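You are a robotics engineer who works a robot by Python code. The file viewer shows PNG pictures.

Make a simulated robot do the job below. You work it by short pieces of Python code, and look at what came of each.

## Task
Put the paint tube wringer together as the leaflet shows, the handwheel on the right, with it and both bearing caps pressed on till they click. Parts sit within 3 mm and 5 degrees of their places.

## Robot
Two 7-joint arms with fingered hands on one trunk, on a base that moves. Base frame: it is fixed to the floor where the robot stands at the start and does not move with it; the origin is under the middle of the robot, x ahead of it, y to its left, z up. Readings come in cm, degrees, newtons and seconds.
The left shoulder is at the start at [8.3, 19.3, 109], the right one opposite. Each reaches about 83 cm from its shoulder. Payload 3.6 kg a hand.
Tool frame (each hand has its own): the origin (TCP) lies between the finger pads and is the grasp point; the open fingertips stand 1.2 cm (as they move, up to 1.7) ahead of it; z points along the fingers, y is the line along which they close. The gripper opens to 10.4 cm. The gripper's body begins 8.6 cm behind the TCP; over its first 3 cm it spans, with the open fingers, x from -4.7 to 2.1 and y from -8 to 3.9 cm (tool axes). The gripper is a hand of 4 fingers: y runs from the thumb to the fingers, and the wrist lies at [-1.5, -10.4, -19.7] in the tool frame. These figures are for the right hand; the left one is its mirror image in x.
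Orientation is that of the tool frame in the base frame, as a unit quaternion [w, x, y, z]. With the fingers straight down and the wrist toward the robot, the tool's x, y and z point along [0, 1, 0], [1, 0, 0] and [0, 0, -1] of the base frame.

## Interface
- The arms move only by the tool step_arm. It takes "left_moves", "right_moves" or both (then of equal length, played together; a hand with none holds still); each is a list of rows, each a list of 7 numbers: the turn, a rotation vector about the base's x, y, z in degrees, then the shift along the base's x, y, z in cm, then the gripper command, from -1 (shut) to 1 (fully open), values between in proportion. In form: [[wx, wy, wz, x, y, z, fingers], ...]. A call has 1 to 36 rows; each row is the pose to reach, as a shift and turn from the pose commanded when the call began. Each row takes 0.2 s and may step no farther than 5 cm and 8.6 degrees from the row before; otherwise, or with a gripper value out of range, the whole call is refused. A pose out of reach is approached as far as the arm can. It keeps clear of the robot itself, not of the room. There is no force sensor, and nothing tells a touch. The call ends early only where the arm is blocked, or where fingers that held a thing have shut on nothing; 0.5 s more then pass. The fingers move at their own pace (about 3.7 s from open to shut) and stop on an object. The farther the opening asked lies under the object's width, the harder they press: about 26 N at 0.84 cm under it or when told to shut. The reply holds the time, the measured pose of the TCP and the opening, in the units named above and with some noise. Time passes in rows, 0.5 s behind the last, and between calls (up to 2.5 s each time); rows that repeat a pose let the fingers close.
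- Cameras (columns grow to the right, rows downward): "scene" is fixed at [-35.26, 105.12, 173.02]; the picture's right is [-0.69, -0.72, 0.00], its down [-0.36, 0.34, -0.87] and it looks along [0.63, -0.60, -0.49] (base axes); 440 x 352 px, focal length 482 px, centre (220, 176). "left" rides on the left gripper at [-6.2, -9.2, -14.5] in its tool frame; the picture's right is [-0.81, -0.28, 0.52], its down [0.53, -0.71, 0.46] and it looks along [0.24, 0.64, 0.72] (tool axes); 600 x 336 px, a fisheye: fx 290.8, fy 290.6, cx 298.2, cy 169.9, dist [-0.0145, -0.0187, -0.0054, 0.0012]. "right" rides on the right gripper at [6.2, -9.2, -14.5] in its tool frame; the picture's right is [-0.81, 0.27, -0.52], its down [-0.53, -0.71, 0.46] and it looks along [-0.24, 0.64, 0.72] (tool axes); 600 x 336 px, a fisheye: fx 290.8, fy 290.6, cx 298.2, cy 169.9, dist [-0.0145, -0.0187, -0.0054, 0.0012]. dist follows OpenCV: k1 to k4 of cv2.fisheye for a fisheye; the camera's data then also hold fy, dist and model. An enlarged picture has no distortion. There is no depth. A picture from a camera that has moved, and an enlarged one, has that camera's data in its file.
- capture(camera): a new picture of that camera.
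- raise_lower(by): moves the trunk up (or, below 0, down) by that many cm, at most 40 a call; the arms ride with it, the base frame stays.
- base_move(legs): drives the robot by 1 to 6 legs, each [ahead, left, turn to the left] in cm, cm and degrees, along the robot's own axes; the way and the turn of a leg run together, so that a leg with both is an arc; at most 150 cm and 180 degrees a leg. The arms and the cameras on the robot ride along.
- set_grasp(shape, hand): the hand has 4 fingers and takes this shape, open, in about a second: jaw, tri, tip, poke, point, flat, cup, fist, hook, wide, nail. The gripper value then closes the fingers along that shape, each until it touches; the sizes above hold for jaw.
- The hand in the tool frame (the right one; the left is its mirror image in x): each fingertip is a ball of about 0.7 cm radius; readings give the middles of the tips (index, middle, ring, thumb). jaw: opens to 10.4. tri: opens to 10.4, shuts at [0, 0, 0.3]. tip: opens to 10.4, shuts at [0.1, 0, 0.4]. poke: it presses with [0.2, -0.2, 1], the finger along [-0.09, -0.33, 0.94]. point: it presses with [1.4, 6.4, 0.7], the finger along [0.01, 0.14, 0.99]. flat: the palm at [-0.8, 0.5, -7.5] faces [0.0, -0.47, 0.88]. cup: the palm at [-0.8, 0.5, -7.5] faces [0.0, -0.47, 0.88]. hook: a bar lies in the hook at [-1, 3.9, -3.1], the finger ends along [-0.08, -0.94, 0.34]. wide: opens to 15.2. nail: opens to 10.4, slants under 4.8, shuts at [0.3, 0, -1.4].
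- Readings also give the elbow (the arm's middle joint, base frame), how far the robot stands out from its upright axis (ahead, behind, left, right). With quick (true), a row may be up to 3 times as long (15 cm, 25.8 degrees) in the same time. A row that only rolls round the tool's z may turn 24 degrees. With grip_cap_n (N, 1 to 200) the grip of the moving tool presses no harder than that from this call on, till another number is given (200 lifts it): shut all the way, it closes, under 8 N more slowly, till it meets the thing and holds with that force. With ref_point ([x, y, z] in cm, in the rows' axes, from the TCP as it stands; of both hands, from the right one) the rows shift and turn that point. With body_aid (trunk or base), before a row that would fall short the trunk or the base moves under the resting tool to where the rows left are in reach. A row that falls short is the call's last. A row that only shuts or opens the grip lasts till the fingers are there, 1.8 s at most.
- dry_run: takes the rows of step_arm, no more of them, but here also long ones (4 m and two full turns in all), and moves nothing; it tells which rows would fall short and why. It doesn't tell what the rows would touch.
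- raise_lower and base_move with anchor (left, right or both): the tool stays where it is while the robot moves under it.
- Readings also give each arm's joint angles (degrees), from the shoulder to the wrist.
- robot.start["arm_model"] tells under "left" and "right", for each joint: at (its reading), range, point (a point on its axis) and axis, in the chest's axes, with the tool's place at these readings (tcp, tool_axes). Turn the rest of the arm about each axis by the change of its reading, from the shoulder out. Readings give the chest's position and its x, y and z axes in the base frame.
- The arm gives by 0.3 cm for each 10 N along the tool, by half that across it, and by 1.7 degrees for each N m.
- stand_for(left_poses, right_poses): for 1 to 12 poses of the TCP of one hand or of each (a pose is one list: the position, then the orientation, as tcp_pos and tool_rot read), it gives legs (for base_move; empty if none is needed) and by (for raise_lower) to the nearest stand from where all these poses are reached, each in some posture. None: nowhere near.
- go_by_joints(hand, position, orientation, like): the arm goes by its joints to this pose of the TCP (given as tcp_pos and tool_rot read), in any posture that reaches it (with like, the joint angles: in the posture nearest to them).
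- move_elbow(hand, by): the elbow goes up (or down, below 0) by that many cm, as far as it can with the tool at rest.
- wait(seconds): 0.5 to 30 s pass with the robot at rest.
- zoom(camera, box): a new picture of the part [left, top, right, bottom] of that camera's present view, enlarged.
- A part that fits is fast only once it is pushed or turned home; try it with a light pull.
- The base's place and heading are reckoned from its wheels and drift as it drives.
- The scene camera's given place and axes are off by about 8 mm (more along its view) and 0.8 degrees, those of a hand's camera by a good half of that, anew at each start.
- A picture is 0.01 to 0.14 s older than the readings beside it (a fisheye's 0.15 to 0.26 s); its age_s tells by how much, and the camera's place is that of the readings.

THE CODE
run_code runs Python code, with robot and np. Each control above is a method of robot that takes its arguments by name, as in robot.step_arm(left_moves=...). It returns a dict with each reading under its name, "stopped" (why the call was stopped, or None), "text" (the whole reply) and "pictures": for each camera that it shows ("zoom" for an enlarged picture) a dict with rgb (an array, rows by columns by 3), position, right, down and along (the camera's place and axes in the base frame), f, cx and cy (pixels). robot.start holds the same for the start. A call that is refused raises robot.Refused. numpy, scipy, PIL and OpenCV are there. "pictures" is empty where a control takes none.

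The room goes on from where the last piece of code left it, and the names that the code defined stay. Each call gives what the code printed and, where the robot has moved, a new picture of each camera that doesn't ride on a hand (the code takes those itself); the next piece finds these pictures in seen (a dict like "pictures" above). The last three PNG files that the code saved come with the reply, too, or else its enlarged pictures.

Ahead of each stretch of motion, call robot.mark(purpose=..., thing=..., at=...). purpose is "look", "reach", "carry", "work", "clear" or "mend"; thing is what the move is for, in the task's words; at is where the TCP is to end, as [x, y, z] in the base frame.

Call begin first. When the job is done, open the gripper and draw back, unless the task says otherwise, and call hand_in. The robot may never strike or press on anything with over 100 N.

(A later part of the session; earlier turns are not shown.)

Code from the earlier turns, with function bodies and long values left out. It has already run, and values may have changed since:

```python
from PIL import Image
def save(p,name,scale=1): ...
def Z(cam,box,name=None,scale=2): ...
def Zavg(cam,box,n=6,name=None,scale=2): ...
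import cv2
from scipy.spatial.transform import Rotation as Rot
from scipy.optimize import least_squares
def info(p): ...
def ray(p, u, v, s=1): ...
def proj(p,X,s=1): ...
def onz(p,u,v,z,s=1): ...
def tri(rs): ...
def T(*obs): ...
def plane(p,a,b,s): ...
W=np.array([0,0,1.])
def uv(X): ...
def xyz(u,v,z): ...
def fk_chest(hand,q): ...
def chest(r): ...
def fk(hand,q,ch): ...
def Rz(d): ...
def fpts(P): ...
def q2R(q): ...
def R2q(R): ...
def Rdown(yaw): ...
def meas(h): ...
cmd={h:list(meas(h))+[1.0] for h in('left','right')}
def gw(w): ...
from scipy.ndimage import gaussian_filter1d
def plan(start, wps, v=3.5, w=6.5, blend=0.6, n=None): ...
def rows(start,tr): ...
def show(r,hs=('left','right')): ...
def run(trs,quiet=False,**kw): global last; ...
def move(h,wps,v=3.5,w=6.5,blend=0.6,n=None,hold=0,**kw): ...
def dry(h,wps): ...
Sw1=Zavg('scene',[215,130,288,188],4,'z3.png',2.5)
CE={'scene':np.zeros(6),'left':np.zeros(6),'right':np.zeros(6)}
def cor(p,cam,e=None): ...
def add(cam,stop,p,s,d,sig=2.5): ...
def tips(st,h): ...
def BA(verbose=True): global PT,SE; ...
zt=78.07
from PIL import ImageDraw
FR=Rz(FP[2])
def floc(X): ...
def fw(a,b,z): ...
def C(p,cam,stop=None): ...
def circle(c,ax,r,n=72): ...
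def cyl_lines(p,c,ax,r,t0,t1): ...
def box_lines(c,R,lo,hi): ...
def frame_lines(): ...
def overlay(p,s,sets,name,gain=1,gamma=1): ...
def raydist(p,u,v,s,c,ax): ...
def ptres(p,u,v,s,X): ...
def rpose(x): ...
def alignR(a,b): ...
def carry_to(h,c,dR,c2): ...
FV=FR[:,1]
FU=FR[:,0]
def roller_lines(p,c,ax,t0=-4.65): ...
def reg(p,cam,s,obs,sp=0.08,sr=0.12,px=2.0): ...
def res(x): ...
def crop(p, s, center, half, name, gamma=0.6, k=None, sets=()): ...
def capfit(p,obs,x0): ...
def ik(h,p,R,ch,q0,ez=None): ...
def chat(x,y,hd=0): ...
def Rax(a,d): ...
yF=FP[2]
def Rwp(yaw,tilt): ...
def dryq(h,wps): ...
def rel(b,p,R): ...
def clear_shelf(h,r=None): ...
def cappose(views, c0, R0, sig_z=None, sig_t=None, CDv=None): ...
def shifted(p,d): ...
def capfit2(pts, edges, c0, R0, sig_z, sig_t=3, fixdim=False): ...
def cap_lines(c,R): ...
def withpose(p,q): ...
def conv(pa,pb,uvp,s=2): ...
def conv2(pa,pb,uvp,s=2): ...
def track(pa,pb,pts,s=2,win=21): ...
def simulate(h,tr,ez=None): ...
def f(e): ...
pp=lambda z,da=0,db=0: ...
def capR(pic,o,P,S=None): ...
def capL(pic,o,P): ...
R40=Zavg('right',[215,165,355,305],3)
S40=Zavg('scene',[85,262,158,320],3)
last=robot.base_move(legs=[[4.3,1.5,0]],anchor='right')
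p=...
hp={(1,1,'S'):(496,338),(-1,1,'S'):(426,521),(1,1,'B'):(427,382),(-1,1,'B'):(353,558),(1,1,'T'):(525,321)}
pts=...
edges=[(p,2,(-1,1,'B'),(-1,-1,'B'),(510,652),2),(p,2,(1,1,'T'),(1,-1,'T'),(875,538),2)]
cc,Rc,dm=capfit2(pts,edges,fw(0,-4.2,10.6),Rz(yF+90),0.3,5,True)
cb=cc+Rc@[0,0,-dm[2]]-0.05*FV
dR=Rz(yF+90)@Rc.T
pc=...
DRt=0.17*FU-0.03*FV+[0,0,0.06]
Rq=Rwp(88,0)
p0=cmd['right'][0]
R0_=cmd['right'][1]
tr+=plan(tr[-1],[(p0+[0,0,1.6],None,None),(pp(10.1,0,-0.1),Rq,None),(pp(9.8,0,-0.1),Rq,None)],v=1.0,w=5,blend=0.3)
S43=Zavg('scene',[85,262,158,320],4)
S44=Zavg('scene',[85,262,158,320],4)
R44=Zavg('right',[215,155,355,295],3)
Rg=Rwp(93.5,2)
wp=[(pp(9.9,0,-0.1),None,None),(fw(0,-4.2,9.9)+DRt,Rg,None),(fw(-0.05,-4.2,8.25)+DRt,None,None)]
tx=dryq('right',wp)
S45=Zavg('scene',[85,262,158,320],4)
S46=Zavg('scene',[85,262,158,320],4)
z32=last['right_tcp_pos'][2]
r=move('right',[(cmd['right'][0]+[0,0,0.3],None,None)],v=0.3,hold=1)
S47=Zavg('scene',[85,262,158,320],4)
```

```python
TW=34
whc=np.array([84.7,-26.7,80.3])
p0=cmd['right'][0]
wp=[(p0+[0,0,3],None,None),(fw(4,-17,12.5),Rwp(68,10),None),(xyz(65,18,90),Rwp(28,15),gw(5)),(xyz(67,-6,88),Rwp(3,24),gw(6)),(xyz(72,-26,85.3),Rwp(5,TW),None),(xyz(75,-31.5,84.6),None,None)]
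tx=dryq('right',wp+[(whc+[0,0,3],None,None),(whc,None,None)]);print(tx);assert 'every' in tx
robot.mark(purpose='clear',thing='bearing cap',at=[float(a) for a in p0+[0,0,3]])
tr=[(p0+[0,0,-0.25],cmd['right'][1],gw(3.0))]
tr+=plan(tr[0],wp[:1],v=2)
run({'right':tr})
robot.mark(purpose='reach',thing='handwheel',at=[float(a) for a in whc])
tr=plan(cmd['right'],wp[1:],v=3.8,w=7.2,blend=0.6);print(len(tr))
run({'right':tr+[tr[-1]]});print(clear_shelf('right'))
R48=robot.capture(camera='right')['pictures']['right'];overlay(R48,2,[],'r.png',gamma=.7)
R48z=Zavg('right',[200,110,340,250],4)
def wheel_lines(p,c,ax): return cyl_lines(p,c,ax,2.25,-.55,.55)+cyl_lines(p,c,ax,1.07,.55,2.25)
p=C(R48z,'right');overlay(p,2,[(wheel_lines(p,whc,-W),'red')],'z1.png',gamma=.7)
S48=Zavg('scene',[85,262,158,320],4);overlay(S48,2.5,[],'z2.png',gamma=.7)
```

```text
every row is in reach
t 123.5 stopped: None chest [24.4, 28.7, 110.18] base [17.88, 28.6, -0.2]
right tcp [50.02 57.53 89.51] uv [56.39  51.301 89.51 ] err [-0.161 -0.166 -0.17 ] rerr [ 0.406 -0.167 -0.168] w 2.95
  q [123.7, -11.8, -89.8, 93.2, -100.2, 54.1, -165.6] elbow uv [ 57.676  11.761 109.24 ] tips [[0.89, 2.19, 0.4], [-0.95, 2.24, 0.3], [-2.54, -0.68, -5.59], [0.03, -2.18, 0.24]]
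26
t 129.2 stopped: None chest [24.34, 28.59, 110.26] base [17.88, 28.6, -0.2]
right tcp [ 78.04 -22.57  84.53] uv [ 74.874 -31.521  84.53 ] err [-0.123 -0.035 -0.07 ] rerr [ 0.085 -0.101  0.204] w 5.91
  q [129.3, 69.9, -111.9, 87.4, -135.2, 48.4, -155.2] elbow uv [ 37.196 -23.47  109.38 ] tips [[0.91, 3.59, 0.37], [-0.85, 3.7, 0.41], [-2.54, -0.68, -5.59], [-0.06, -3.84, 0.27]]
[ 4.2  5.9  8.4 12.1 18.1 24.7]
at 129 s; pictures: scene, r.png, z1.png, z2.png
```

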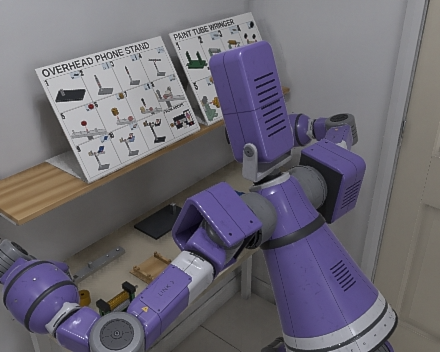

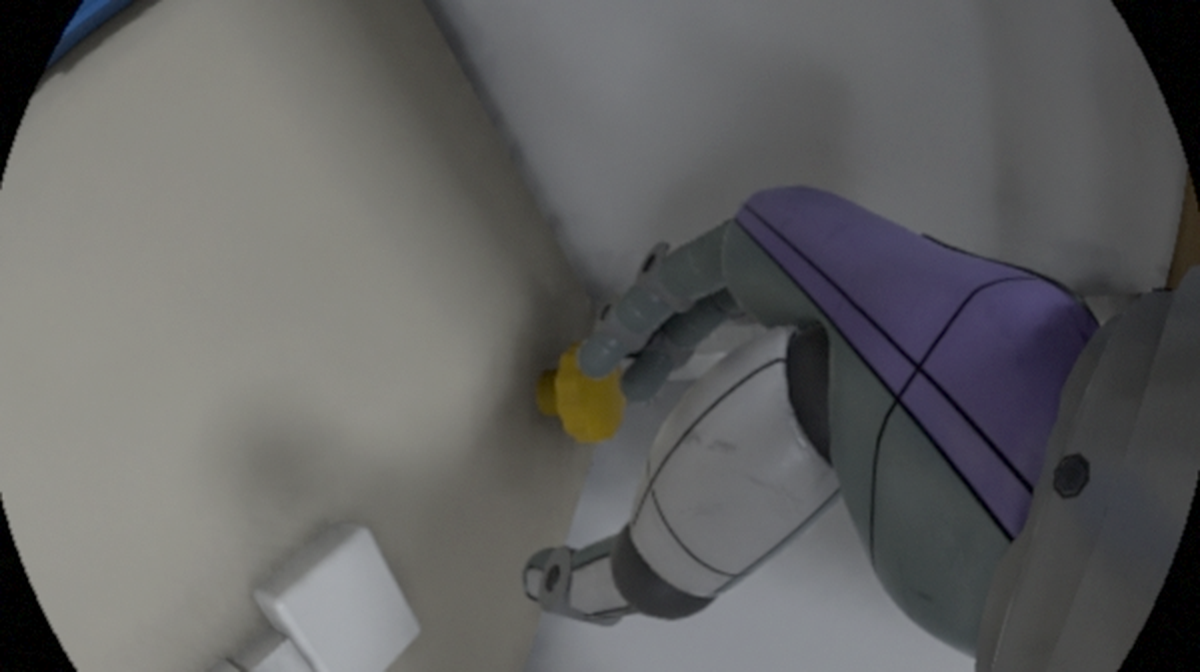

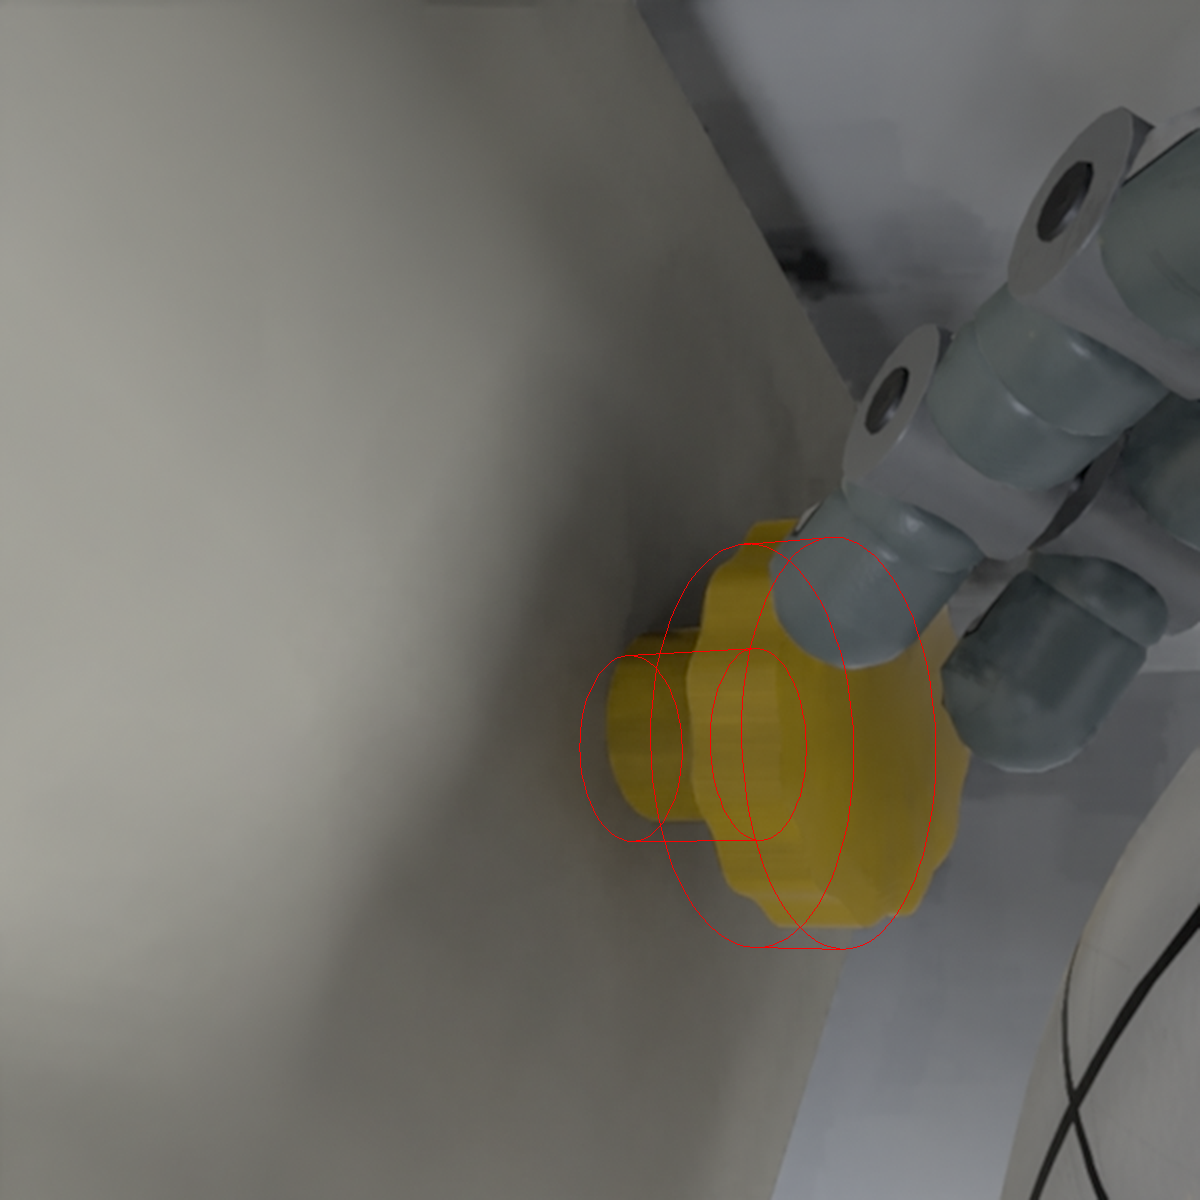

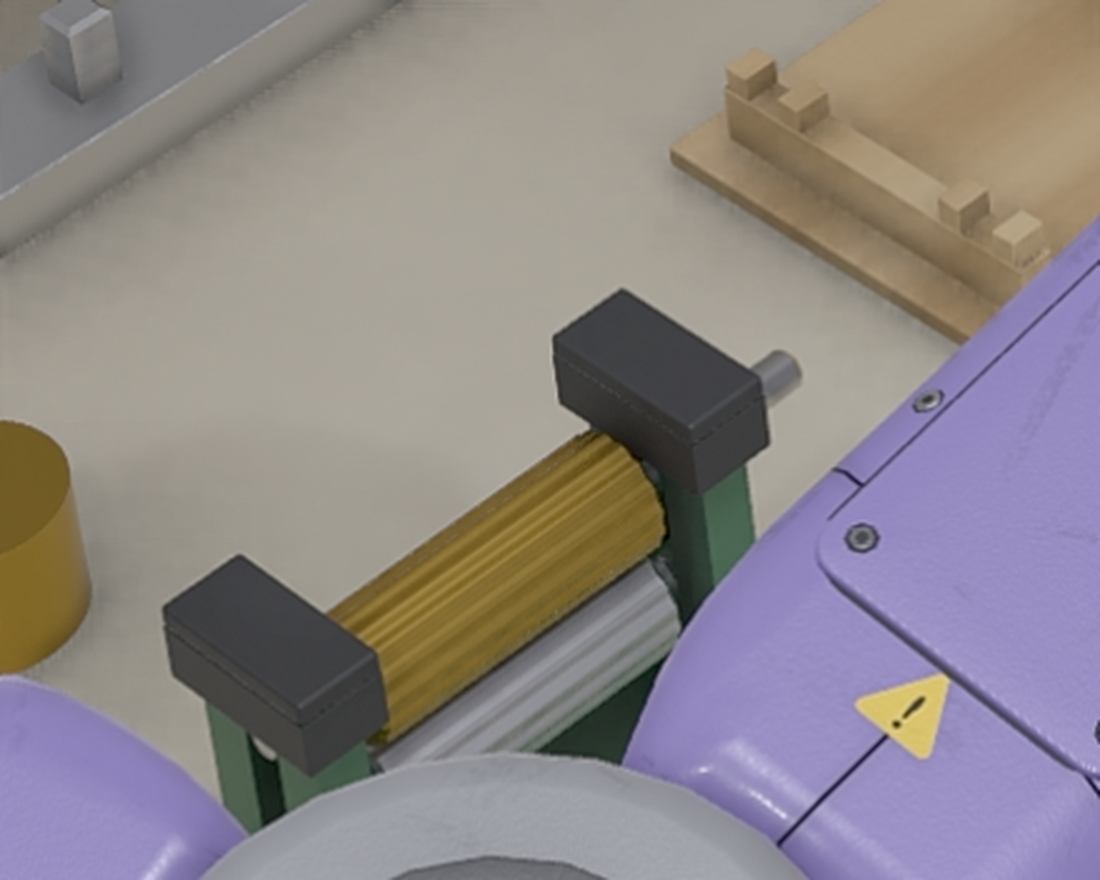

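```python
def ymask(p):
    a=np.asarray(p['rgb'],float);return (a[...,0]+a[...,1])/2-a[...,2]
def ycontour(p,th=None,seed=None):
    y=cv2.resize(ymask(p).astype('float32'),None,fx=2,fy=2,interpolation=cv2.INTER_CUBIC)
    th=th or 0.45*np.percentile(y[y>30],50)
    m=(y>th).astype('uint8');cs,_=cv2.findContours(m,cv2.RETR_EXTERNAL,cv2.CHAIN_APPROX_NONE)
    if seed is not None: cs=[c for c in cs if cv2.pointPolygonTest(c,seed,False)>0]
    return max(cs,key=cv2.contourArea)[:,0].astype(float)
from scipy.spatial import ConvexHull
def sd_hull(P,Q):
    e=ConvexHull(P).equations;return (Q@e[:,:2].T+e[:,2]).max(1)
def wheel_sd(p,c,ax,d,Q):
    r1,r2,ht,Lh=d
    A=proj(p,np.r_[circle(c-ht*ax,ax,r1),circle(c+ht*ax,ax,r1)],2);B=proj(p,np.r_[circle(c,ax,r2),circle(c+Lh*ax,ax,r2)],2)
    return np.minimum(sd_hull(A,Q),sd_hull(B,Q))
def drawpts(name,Q):
    im=Image.open(name);d=ImageDraw.Draw(im)
    for u,v in Q:d.ellipse([u-1,v-1,u+1,v+1],fill='cyan')
    im.save(name)
p48=C(R48z,'right');Q=ycontour(R48z)[::6]
Q48=Q[(np.hypot(*(Q-[855,580]).T)>105)&(np.hypot(*(Q-[1025,690]).T)>100)&~((Q[:,0]>900)&(Q[:,1]<610))]
pw1=C(Sw1,'scene');Qs=ycontour(Sw1,th=28)[::3]
def f(x):
    c=np.array([x[0],x[1],zt+x[5]]);cs=np.array([x[6],x[7],zt+x[5]])
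    return np.r_[wheel_sd(p48,c,-W,x[2:6],Q48)/90,wheel_sd(pw1,cs,-W,x[2:6],Qs)/29]/0.04
s=least_squares(f,[85,-27,2.22,1.08,.55,2.25,84.6,-26.5],loss='soft_l1');print(s.x,np.std(s.fun));WD=s.x[2:6]
whc=np.array([s.x[0],s.x[1],zt+s.x[5]]);print(uv(whc))
def wheel_lines(p,c,ax): return cyl_lines(p,c,ax,WD[0],-WD[2],WD[2])+cyl_lines(p,c,ax,WD[1],WD[2],WD[3])
overlay(p48,2,[(wheel_lines(p48,whc,-W),'red')],'z1.png',gamma=.7);drawpts('z1.png',Q48)
overlay(pw1,2,[(wheel_lines(pw1,np.r_[s.x[6:8],whc[2]],-W),'red')],'z2.png',gamma=.7);drawpts('z2.png',Qs)
print('edges',[uv(onz(p48,u,v,zt,2)) for u,v in[(636,0),(855,400),(840,965),(773,1195)]])
print(proj(p48,tips(last,'right'),2))
```

```text
[ 85.092 -26.831   2.217   0.931   0.502   2.391  84.416 -26.384] 2.224243721056141
[ 81.381 -36.576  80.461]
edges [array([ 88.333, -31.159,  78.07 ]), array([ 88.298, -38.021,  78.07 ]), array([ 81.677, -42.017,  78.07 ]), array([ 78.417, -42.123,  78.07 ])]
[[ 819.789  583.266]
 [ 988.22   683.709]
 [1635.642 1014.83 ]
 [ 618.651 1519.497]]
at 129 s; pictures: z1.png, z2.png
```

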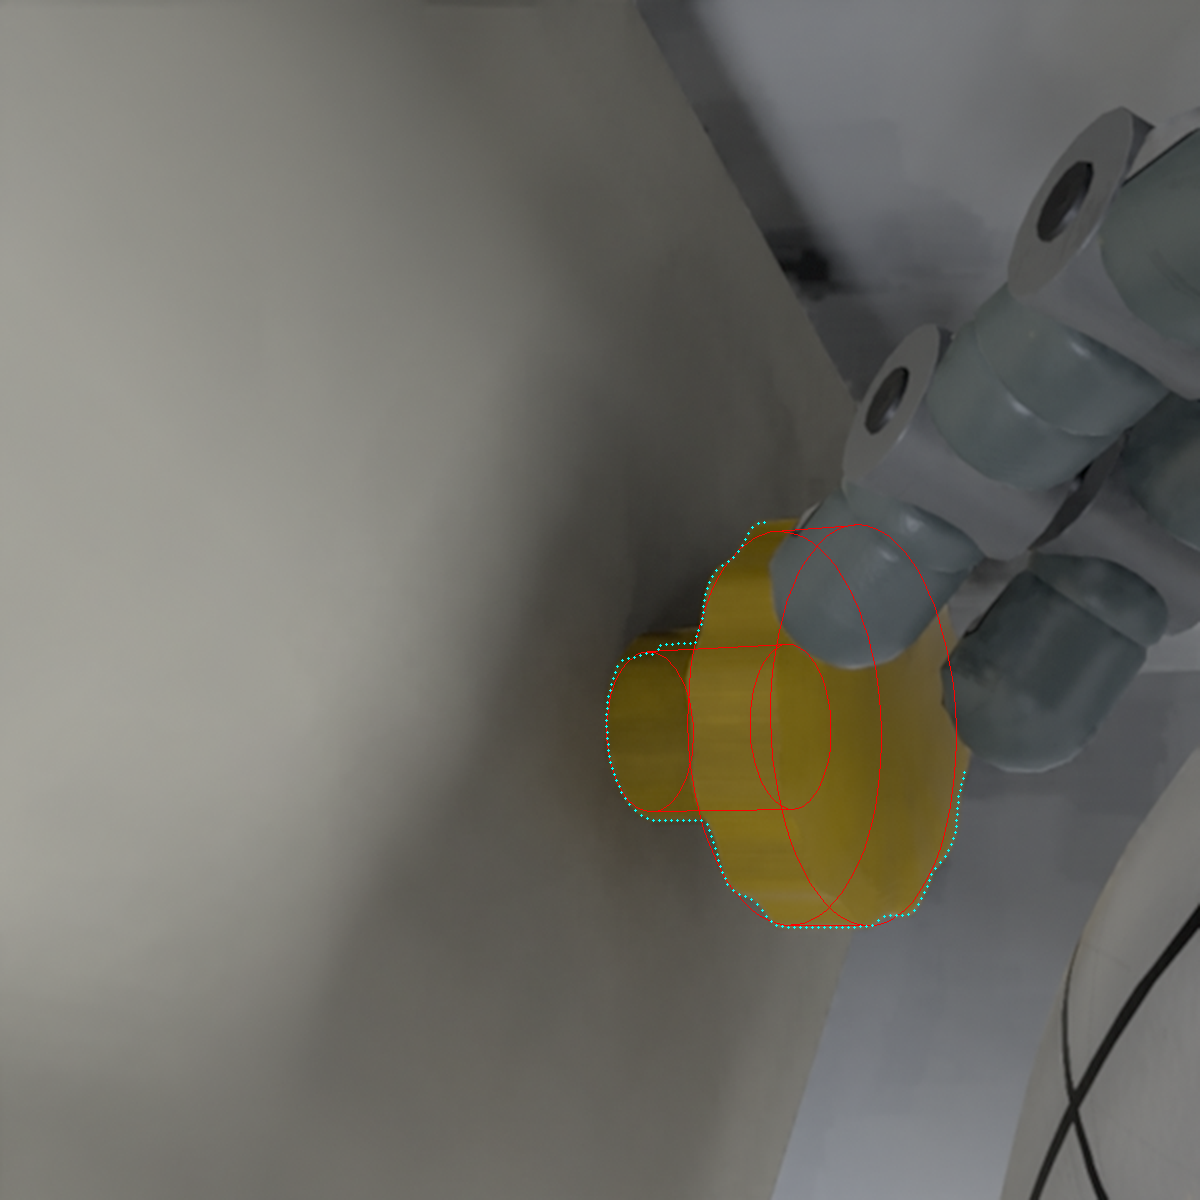

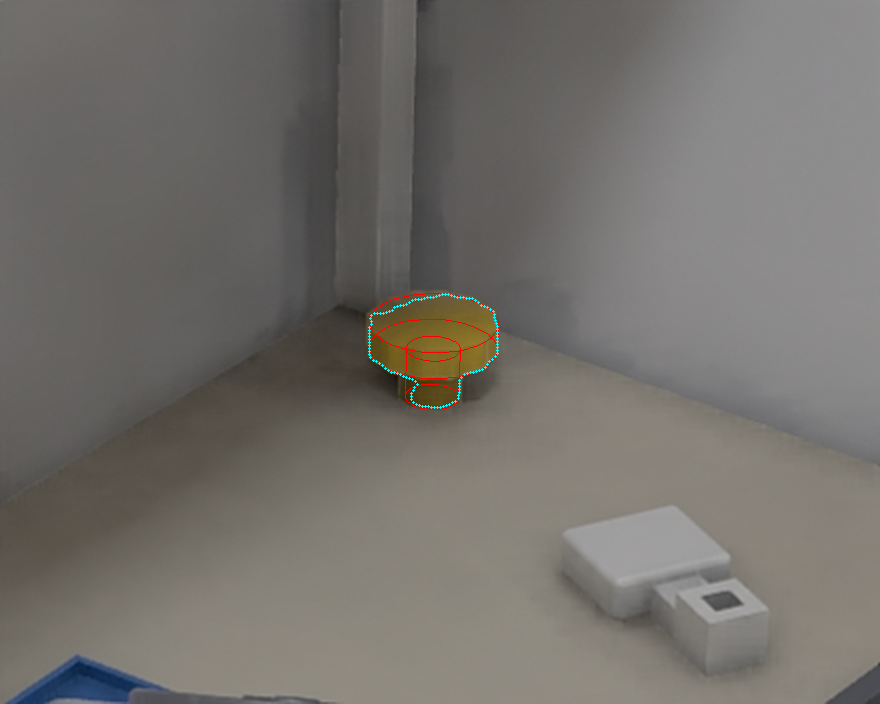

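```python
import inspect
r=robot.capture(camera='right'); save(r['pictures']['right'],'rfull.png',2)
pw=Zavg('right',[215,125,385,295],6,None,2)
pc=C(pw,'right')
WD=np.array([2.27,1.08,0.55,2.25])
tp=tips(last,'right')
overlay(pc,2,[(wheel_lines(pc,np.array([85.09,-26.83,zt+2.25]),np.array([0,0,-1.])),'red')]+[([circle(t,pc['along'],0.75)],'cyan') for t in tp],'w1.png',gamma=0.7)
print(tp, meas('right'))
```

```text
[[ 81.567 -21.698  83.722]
 [ 81.809 -23.165  84.671]
 [ 77.26  -21.625  90.585]
 [ 74.234 -23.118  84.332]] (array([ 78.04, -22.57,  84.53]), array([[-0.074,  0.996,  0.052],
       [ 0.826,  0.091, -0.556],
       [-0.558,  0.002, -0.83 ]]))
at 129 s; pictures: rfull.png, w1.png
```

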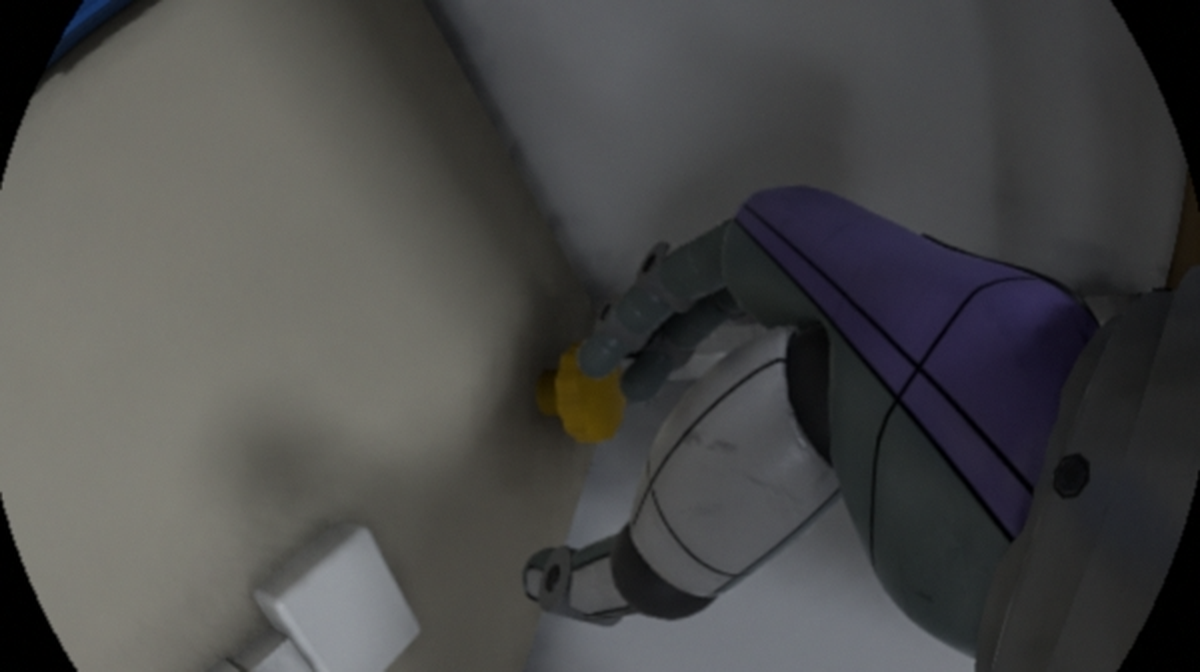

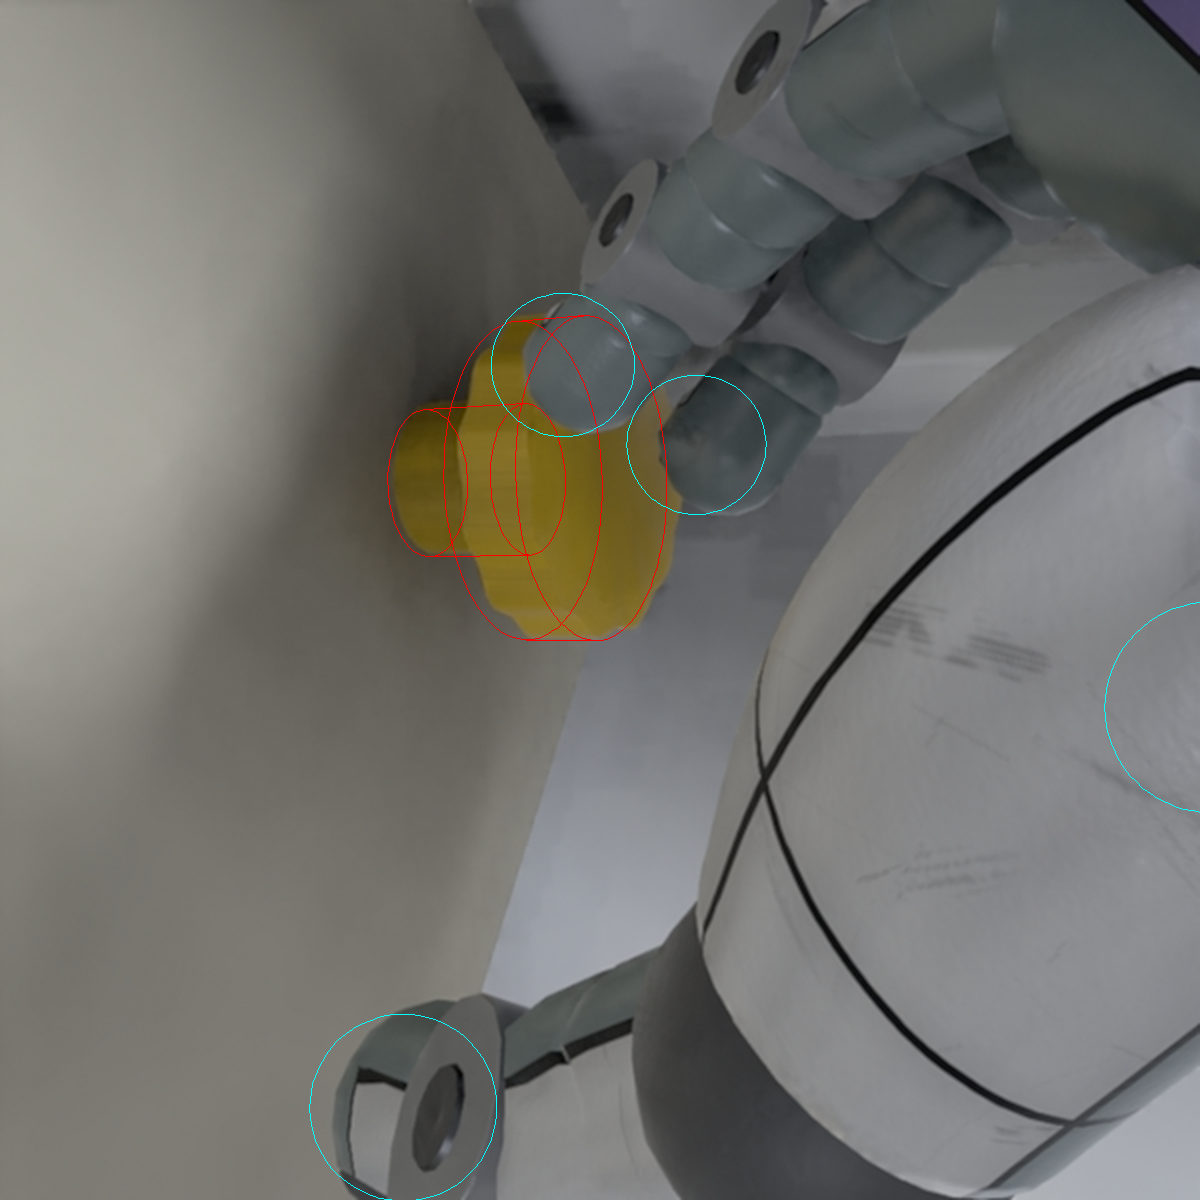

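```python
gW=np.array([85.15,-26.72,80.4])
robot.mark(purpose='reach',thing='handwheel',at=gW.round(2).tolist())
wps=[(gW+[0,0.25,2.6],Rwp(6,34),None)]
print(dryq('right',wps))
r=move('right',wps,v=2.5,hold=1)
print(clear_shelf('right'))
pw2=Zavg('right',[215,150,385,320],6,None,2)
pc=C(pw2,'right'); tp=tips(last,'right'); st_w2=last
overlay(pc,2,[(wheel_lines(pc,np.array([85.09,-26.83,zt+2.25]),np.array([0,0,-1.])),'red')]+[([circle(t,pc['along'],0.75)],'cyan') for t in tp],'w2.png',gamma=0.7)
print(tp)
```

```text
every row is in reach
t 130.8 stopped: None chest [24.34, 28.59, 110.26] base [17.88, 28.6, -0.2]
right tcp [ 85.   -26.55  82.97] uv [ 81.322 -36.286  82.97 ] err [-0.15 -0.08 -0.03] rerr [ 0.009 -0.1    0.047] w 5.91
  q [123.1, 55.5, -110.8, 56.8, -118.9, 35.1, -172.3] elbow uv [ 43.986 -20.009 107.96 ] tips [[0.91, 3.59, 0.37], [-0.85, 3.7, 0.41], [-2.54, -0.68, -5.59], [-0.06, -3.84, 0.27]]
[ 5.2  3.4  3.9  6.5 11.7 17.8]
[[ 88.514 -25.627  82.161]
 [ 88.778 -27.089  83.112]
 [ 84.206 -25.608  89.023]
 [ 81.203 -27.154  82.773]]
at 131 s; pictures: scene, w2.png
```

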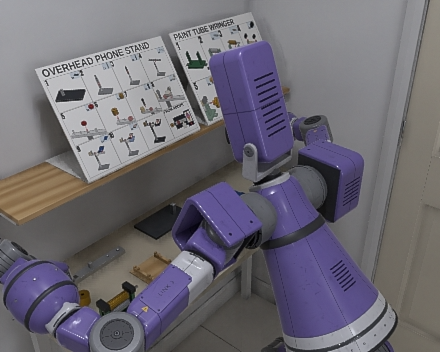

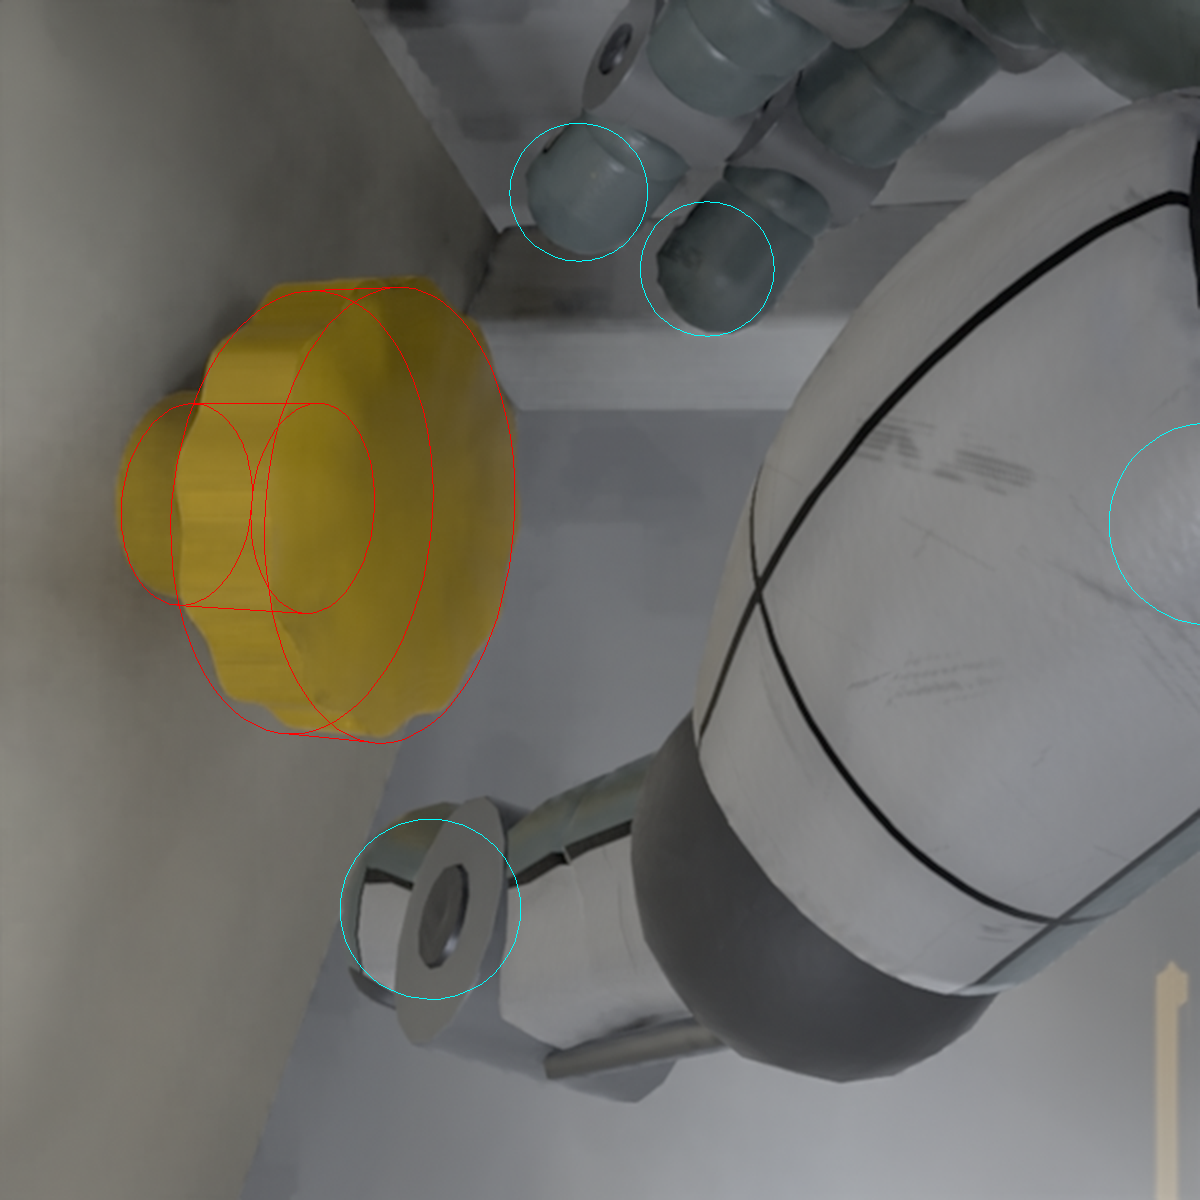

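```python
pc2=C(pw2,'right')
q=crop(pc2,2,(320,505),260,None)
a=q['rgb'].astype(float); g=(a[...,0]+a[...,1])/2
from scipy.ndimage import gaussian_filter
e=np.clip(128+(g-gaussian_filter(g,25))*10,0,255)
Image.fromarray(e.astype('uint8')).save('w2e.png')
overlay(q,1,[],'w2c.png',gamma=0.6)
print(CE)
```

```text
{'scene': array([-0.367,  0.282, -0.93 , -0.157, -0.085,  0.505]), 'left': array([ 0.196, -0.496,  0.79 ,  0.199, -0.201,  0.02 ]), 'right': array([ 0.236, -0.281,  0.939, -0.571, -0.03 , -0.138])}
at 131 s; pictures: w2e.png, w2c.png
```

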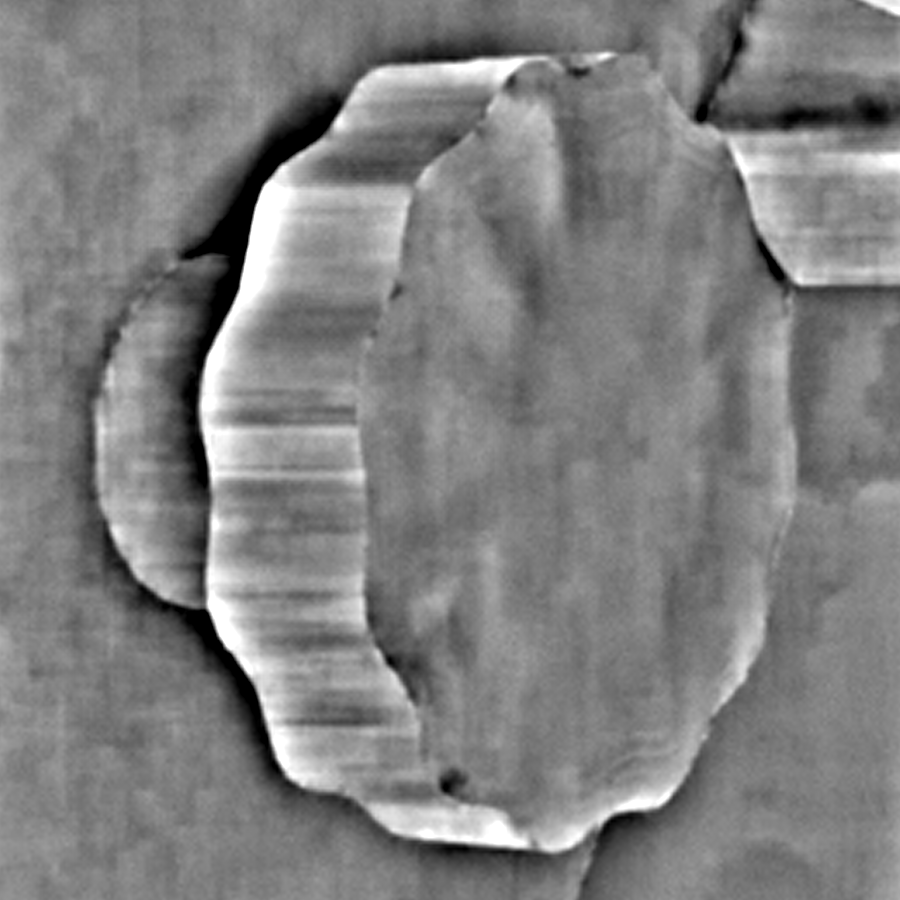

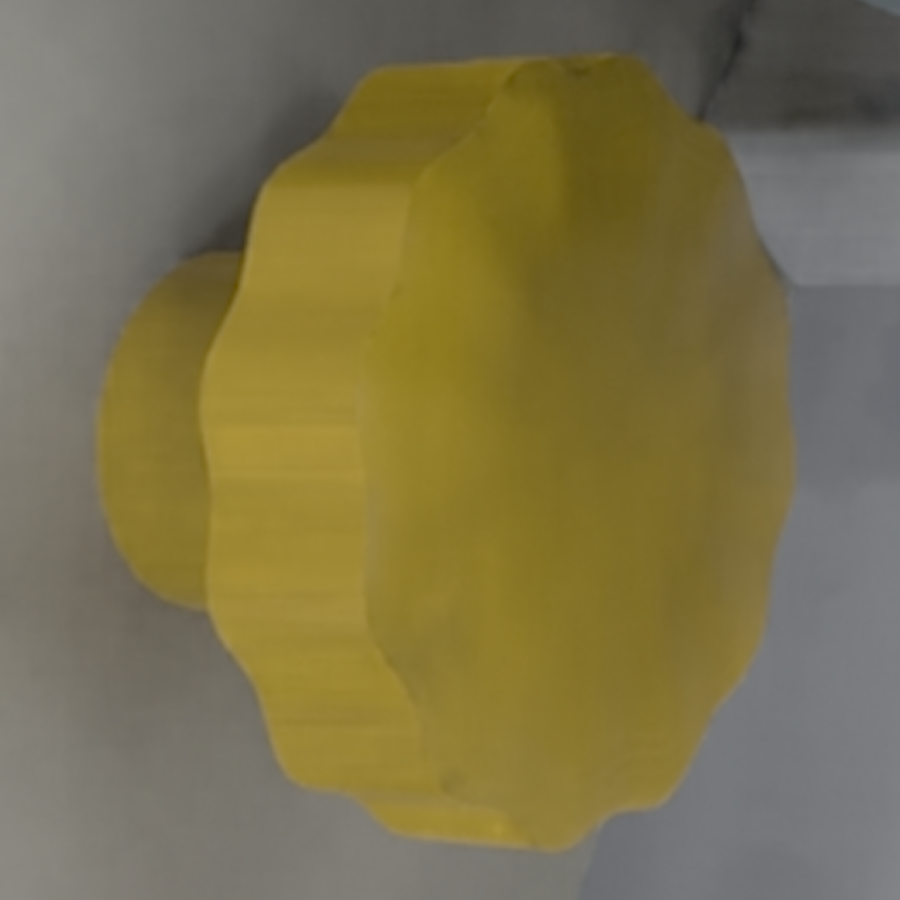

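```python
from scipy.optimize import least_squares
from scipy.ndimage import map_coordinates
def ycont(p,seed=None,th=0.33):
    # sub-pixel outline of the yellow thing at scale 1
    a=gaussian_filter(np.asarray(p['rgb'],float),(0.6,0.6,0)); g=(a[...,0]+a[...,1])/2; y=g-a[...,2]
    m=((y/(g+8))>th).astype('uint8'); m=cv2.morphologyEx(m,cv2.MORPH_OPEN,np.ones((3,3),'uint8'))
    cs,_=cv2.findContours(m,cv2.RETR_EXTERNAL,cv2.CHAIN_APPROX_NONE)
    if seed is not None: cs=[c for c in cs if cv2.pointPolygonTest(c,seed,False)>0]
    c=max(cs,key=cv2.contourArea)[:,0].astype(float)
    cs_=gaussian_filter1d(c,2.5,axis=0,mode='wrap'); t=np.roll(cs_,-1,0)-np.roll(cs_,1,0); t/=np.linalg.norm(t,axis=1)[:,None]+1e-9
    n=np.c_[-t[:,1],t[:,0]]
    s=np.linspace(-5,5,41); P=cs_[:,None]+s[None,:,None]*n[:,None]
    Y=map_coordinates(y,[P[...,1],P[...,0]],order=1)
    if Y[:,0].mean()<Y[:,-1].mean(): n=-n;Y=Y[:,::-1]
    hi=Y[:,:6].mean(1);lo=Y[:,-6:].mean(1)
    fr=np.clip((Y-lo[:,None])/(hi-lo+1e-6)[:,None],0,1).mean(1)
    return cs_+((fr-0.5)*10.25)[:,None]*n
def rays(p,Q):
    D=np.outer((Q[:,0]-p['cx'])/p['f'],p['right'])+np.outer((Q[:,1]-p['cy'])/p.get('fy',p['f']),p['down'])+p['along']
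    return D/np.linalg.norm(D,axis=1)[:,None]
def wsd(p,c,Rw,dm,Q,N=12):
    # Rw columns: x,y, z=disc->hub
    R1,dl,r2,ht,Lh=dm
    D=rays(p,Q)@Rw;o=(p['position']-c)@Rw
    t0=-(D@o); 
    def f(T):
        X=o+T[...,None]*D[:,None];rho=np.hypot(X[...,0],X[...,1]);th=np.arctan2(X[...,1],X[...,0])
        return np.minimum(np.maximum(rho-(R1-dl*(1-np.cos(N*th))/2),np.abs(X[...,2])-ht),np.maximum(rho-r2,np.abs(X[...,2]-Lh/2)-Lh/2))
    T=t0[:,None]+np.linspace(-3.2,3.2,161);S=f(T);tb=T[np.arange(len(T)),S.argmin(1)]
    T=tb[:,None]+np.linspace(-.04,.04,41);S=f(T);tb=T[np.arange(len(T)),S.argmin(1)]
    T=tb[:,None]+np.linspace(-.002,.002,41)
    return f(T).min(1)
def wlines(p,c,Rw,dm,N=12):
    R1,dl,r2,ht,Lh=dm;th=np.linspace(0,2*np.pi,145);rr=R1-dl*(1-np.cos(N*th))/2
    L=[c+np.c_[rr*np.cos(th),rr*np.sin(th),h+0*th]@Rw.T for h in(-ht,ht)]
    return L+cyl_lines(p,c,Rw[:,2],r2,ht,Lh)
Q2=ycont(pc2)[::3]
R0=np.diag([1.,-1,-1])
best=[]
for N in (10,11,12,13,14):
  for ph in np.linspace(0,360/N,3,endpoint=False):
    f=lambda x:wsd(pc2,x[:3],R0@Rax([0,0,1],x[3]),[2.3,*x[4:]],Q2,N)
    s=least_squares(f,[85.15,-26.83,80.32,ph,0.15,1.08,0.55,2.25],loss='soft_l1',f_scale=0.02,diff_step=None,x_scale=[1,1,1,10,1,1,1,1],jac='3-point',max_nfev=25) if 0 else None
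    x=np.array([85.15,-26.83,80.32,ph,0.15,1.08,0.55,2.25]);st=np.array([.01,.01,.01,.3,.01,.01,.01,.01])
    for it in range(8):
        r0=f(x);J=np.stack([(f(x+np.eye(8)[k]*st[k])-r0) for k in range(8)],1);w=1/np.sqrt(1+(r0/0.03)**2)
        x=x-st*np.linalg.solve((J*w[:,None]).T@J+1e-6*np.eye(8),(J*w[:,None]).T@r0)
    best.append((np.std(f(x)),N,x))
best.sort(key=lambda t:t[0])
for b in best[:4]: print(b)
_,NW,xw=best[0]
crop(pc2,2,(320,505),260,'w2c.png',sets=[(wlines(pc2,xw[:3],R0@Rax([0,0,1],xw[3]),[2.3,*xw[4:]],NW),'red')])
```

```text
(np.float64(0.00736874259474985), 12, array([ 85.096, -26.653,  80.45 ,  26.73 ,   0.133,   1.095,   0.535,   2.336]))
(np.float64(0.007369436008317661), 12, array([ 85.096, -26.653,  80.45 ,  -3.273,   0.133,   1.095,   0.535,   2.336]))
(np.float64(0.007819565735812627), 12, array([ 85.685, -27.383,  79.795,  11.727,  -0.139,   1.161,   0.567,   2.477]))
(np.float64(0.019305649657292666), 10, array([ 85.115, -26.676,  80.438,   4.55 ,   0.062,   1.101,   0.5  ,   2.344]))
at 131 s; pictures: w2c.png
```

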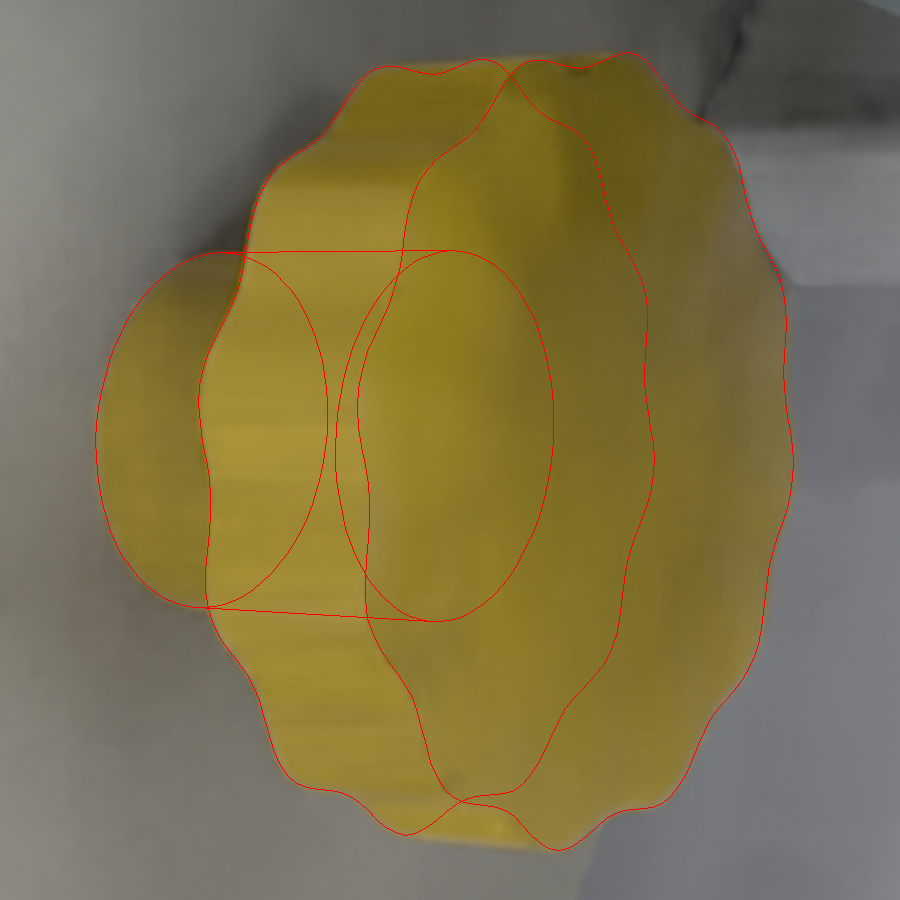

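```python
WM=np.array([2.3,*xw[4:]]); wc0=xw[:3].copy(); Rw0=R0@Rax([0,0,1],xw[3])
gW=np.array([85.32,-26.47,80.43])
tr=plan(cmd['right'],[(gW,Rwp(4.5,34),gw(5.5))],v=1.5)
tr+=[(gW,tr[-1][1],-1.0)]*2
r=run({'right':tr},grip_cap_n=14)
print(r['text'][:600])
pw3=Zavg('right',[215,150,385,320],6,None,2); st_w3=last
pc=C(pw3,'right'); tp=tips(last,'right')
overlay(pc,2,[(wlines(pc,wc0,Rw0,WM),'red')]+[([circle(t,pc['along'],0.75)],'cyan') for t in tp],'w3.png',gamma=0.7)
print(tp)
```

```text
t 133.6 stopped: None chest [24.34, 28.59, 110.26] base [17.88, 28.6, -0.2]
right tcp [ 85.16 -26.57  80.31] uv [ 81.478 -36.324  80.31 ] err [-0.16 -0.1  -0.12] rerr [ 0.036 -0.239 -0.021] w 3.69
  q [119.6, 53.2, -110.9, 53.6, -120.9, 33.3, -168.3] elbow uv [ 44.75  -19.504 106.94 ] tips [[0.88, 2.48, 0.45], [-0.85, 2.38, 0.43], [-2.49, -0.7, -6.15], [-0.07, -2.77, 0.32]]
clock: 133.6
left_tcp_pos: [51.13, 75.44, 91.98]
left_tool_rot: [-0.001, 0.966, 0.259, 0.0]
left_gripper_width: 3.06
left_shape: tri
left_fingertips: [[-0.84, 2.11, 0.46], [0.88, 2.16, 0.4], [2.54, -0.68, -5.63], [0.01, -2.22, 0.28]]
left_joint angles: [-28.4, 70.8, 75.8, 100.6, 117.2, -88.9, -64.3]
left_elbow: [19.87, 78.34, 104.91]
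right_tcp_pos: [85.16, -26.57, 80.31]
right_tool_rot: [0.216, 0.65, 0.702, -0.197]
right_gripper_width: 3.69
right_shape: tri
right_fingertips: [[0.88, 2.48, 0.45], [-0.85, 2.38, 0.43], [-2.49, -0.7, -6.15], [-0.07, -2.77, 0.32]]
right_joint angles: [119.6, 53.2, 
[[ 87.599 -25.899  79.455]
 [ 87.606 -27.326  80.439]
 [ 84.328 -25.258  86.798]
 [ 82.418 -27.022  80.072]]
at 134 s; pictures: scene, w3.png
```

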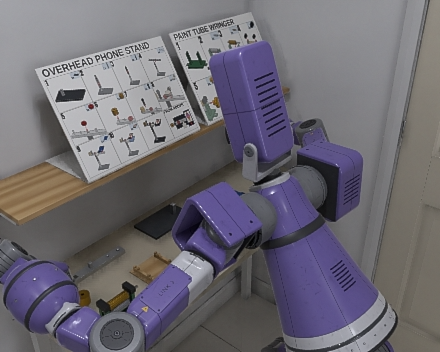

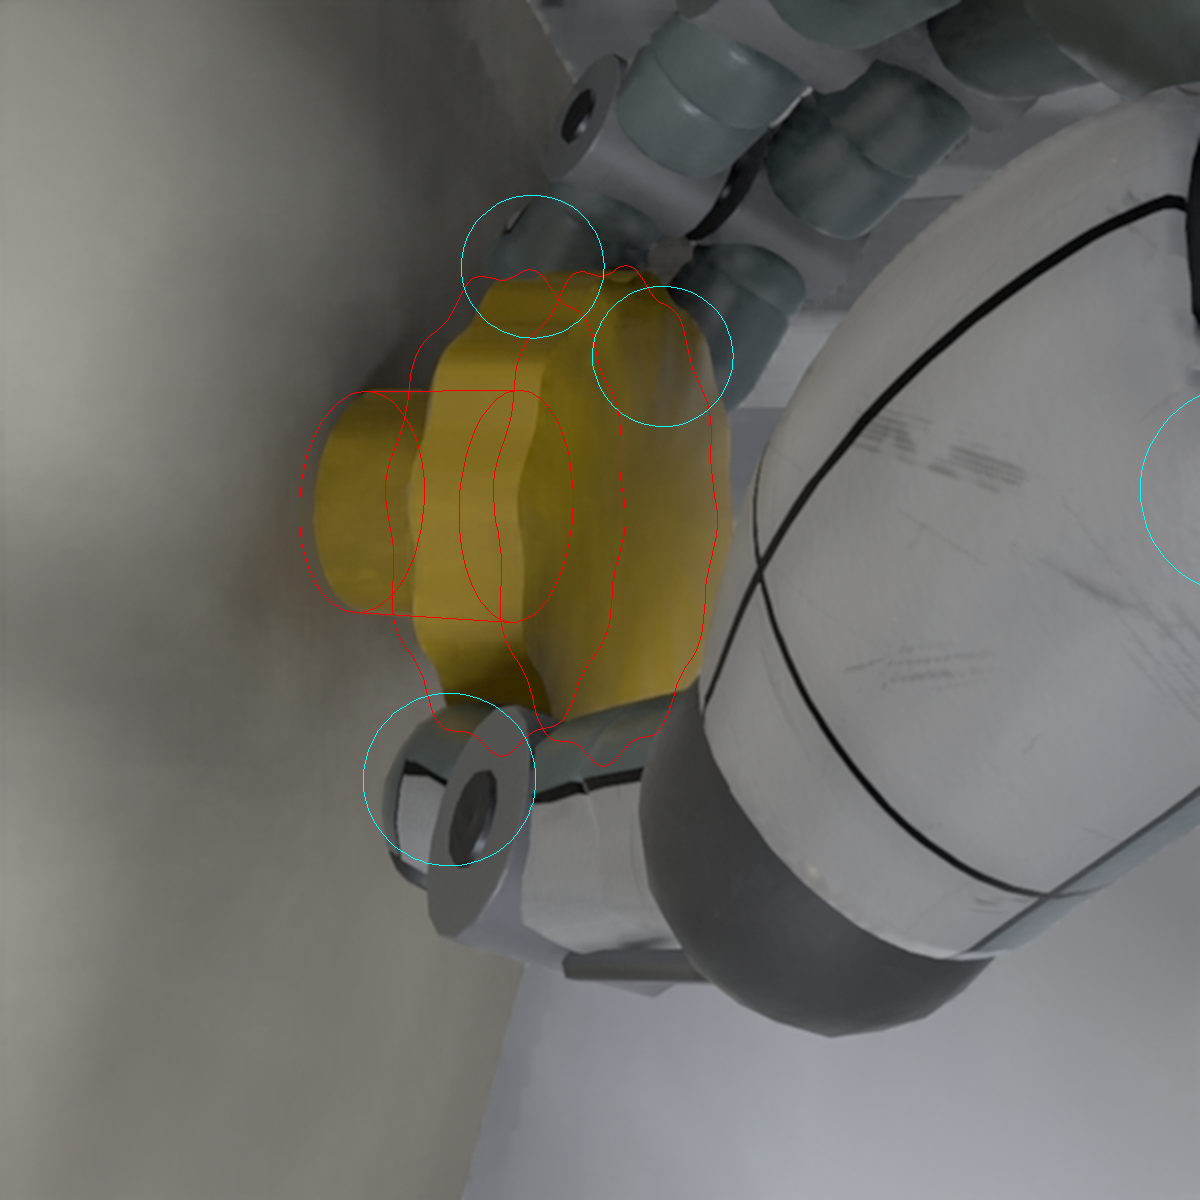

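```python
def wfit(p,Q,c,Rw,dm,free=(0,1,2,3,4,5),it=12,fs=0.02):
    x=np.zeros(6);st=np.array([.01,.01,.01,.2,.2,.2]);free=list(free)
    g=lambda x:(c+x[:3],Rw@Rot.from_rotvec(x[3:],degrees=True).as_matrix())
    f=lambda x:wsd(p,*g(x),dm,Q)
    for i in range(it):
        sc=max(fs,0.25*0.6**i)
        r0=f(x);J=np.stack([(f(x+np.eye(6)[k]*st[k])-r0) for k in free],1);w=1/(1+(r0/sc)**2)**(1 if i<it-4 else 2)
        x[free]-=st[free]*np.linalg.solve((J*w[:,None]).T@J+1e-7*np.eye(len(free)),(J*w[:,None]).T@r0)
    r0=f(x);return (*g(x),r0)
res=[]
for nm,pp in(('a',pw),('b',pw2),('c',pw3)):
    pc=C(pp,'right');Q=ycont(pc)[::2]
    c,Rw,r0=wfit(pc,Q,wc0,Rw0,WM,free=(0,1,2,5) if nm=='a' else range(6),it=16,fs=0.015)
    inl=np.abs(r0)<0.04
    print(nm,c,Rw[:,2],inl.mean(),r0[inl].std(),'cam',pc['position'],np.linalg.norm(c-pc['position']))
    res.append((pc['position'],c,Rw))
    crop(pc,2,proj(pc,c+Rw[:,2]*.5,2)[0],280,'wf_%s.png'%nm,sets=[(wlines(pc,c,Rw,WM),'red')])
for i,j in((0,1),(1,2),(0,2)):
    dc=res[i][0]-res[j][0];dv=(res[j][1]-res[j][0])-(res[i][1]-res[i][0]);s=dc@dv/(dv@dv);print(i,j,s,2.3*s,dc-s*dv)
```

```text
a [ 85.078 -26.715  80.567] [ 0.  0. -1.] 0.7142857142857143 0.010042427113553925 cam [ 68.62  -10.574  93.015] 26.19875043683831
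b [ 85.099 -26.655  80.446] [ 0.001 -0.003 -1.   ] 1.0 0.007080514599804504 cam [ 75.355 -14.562  91.287] 18.93969947345573
c [ 85.065 -26.683  80.633] [ 0.01   0.033 -0.999] 0.7220708446866485 0.012501653458967284 cam [ 75.855 -14.496  88.738] 17.292507781807682
0 1 1.0013878036978419 2.3031919485050363 [-0.011 -0.066  0.119]
1 2 0.9314870635101538 2.1424202460733537 [-0.003  0.022  0.   ]
0 2 0.9941493289958923 2.286543456690552 [-0.029 -0.009 -0.041]
at 134 s; pictures: wf_a.png, wf_b.png, wf_c.png
```

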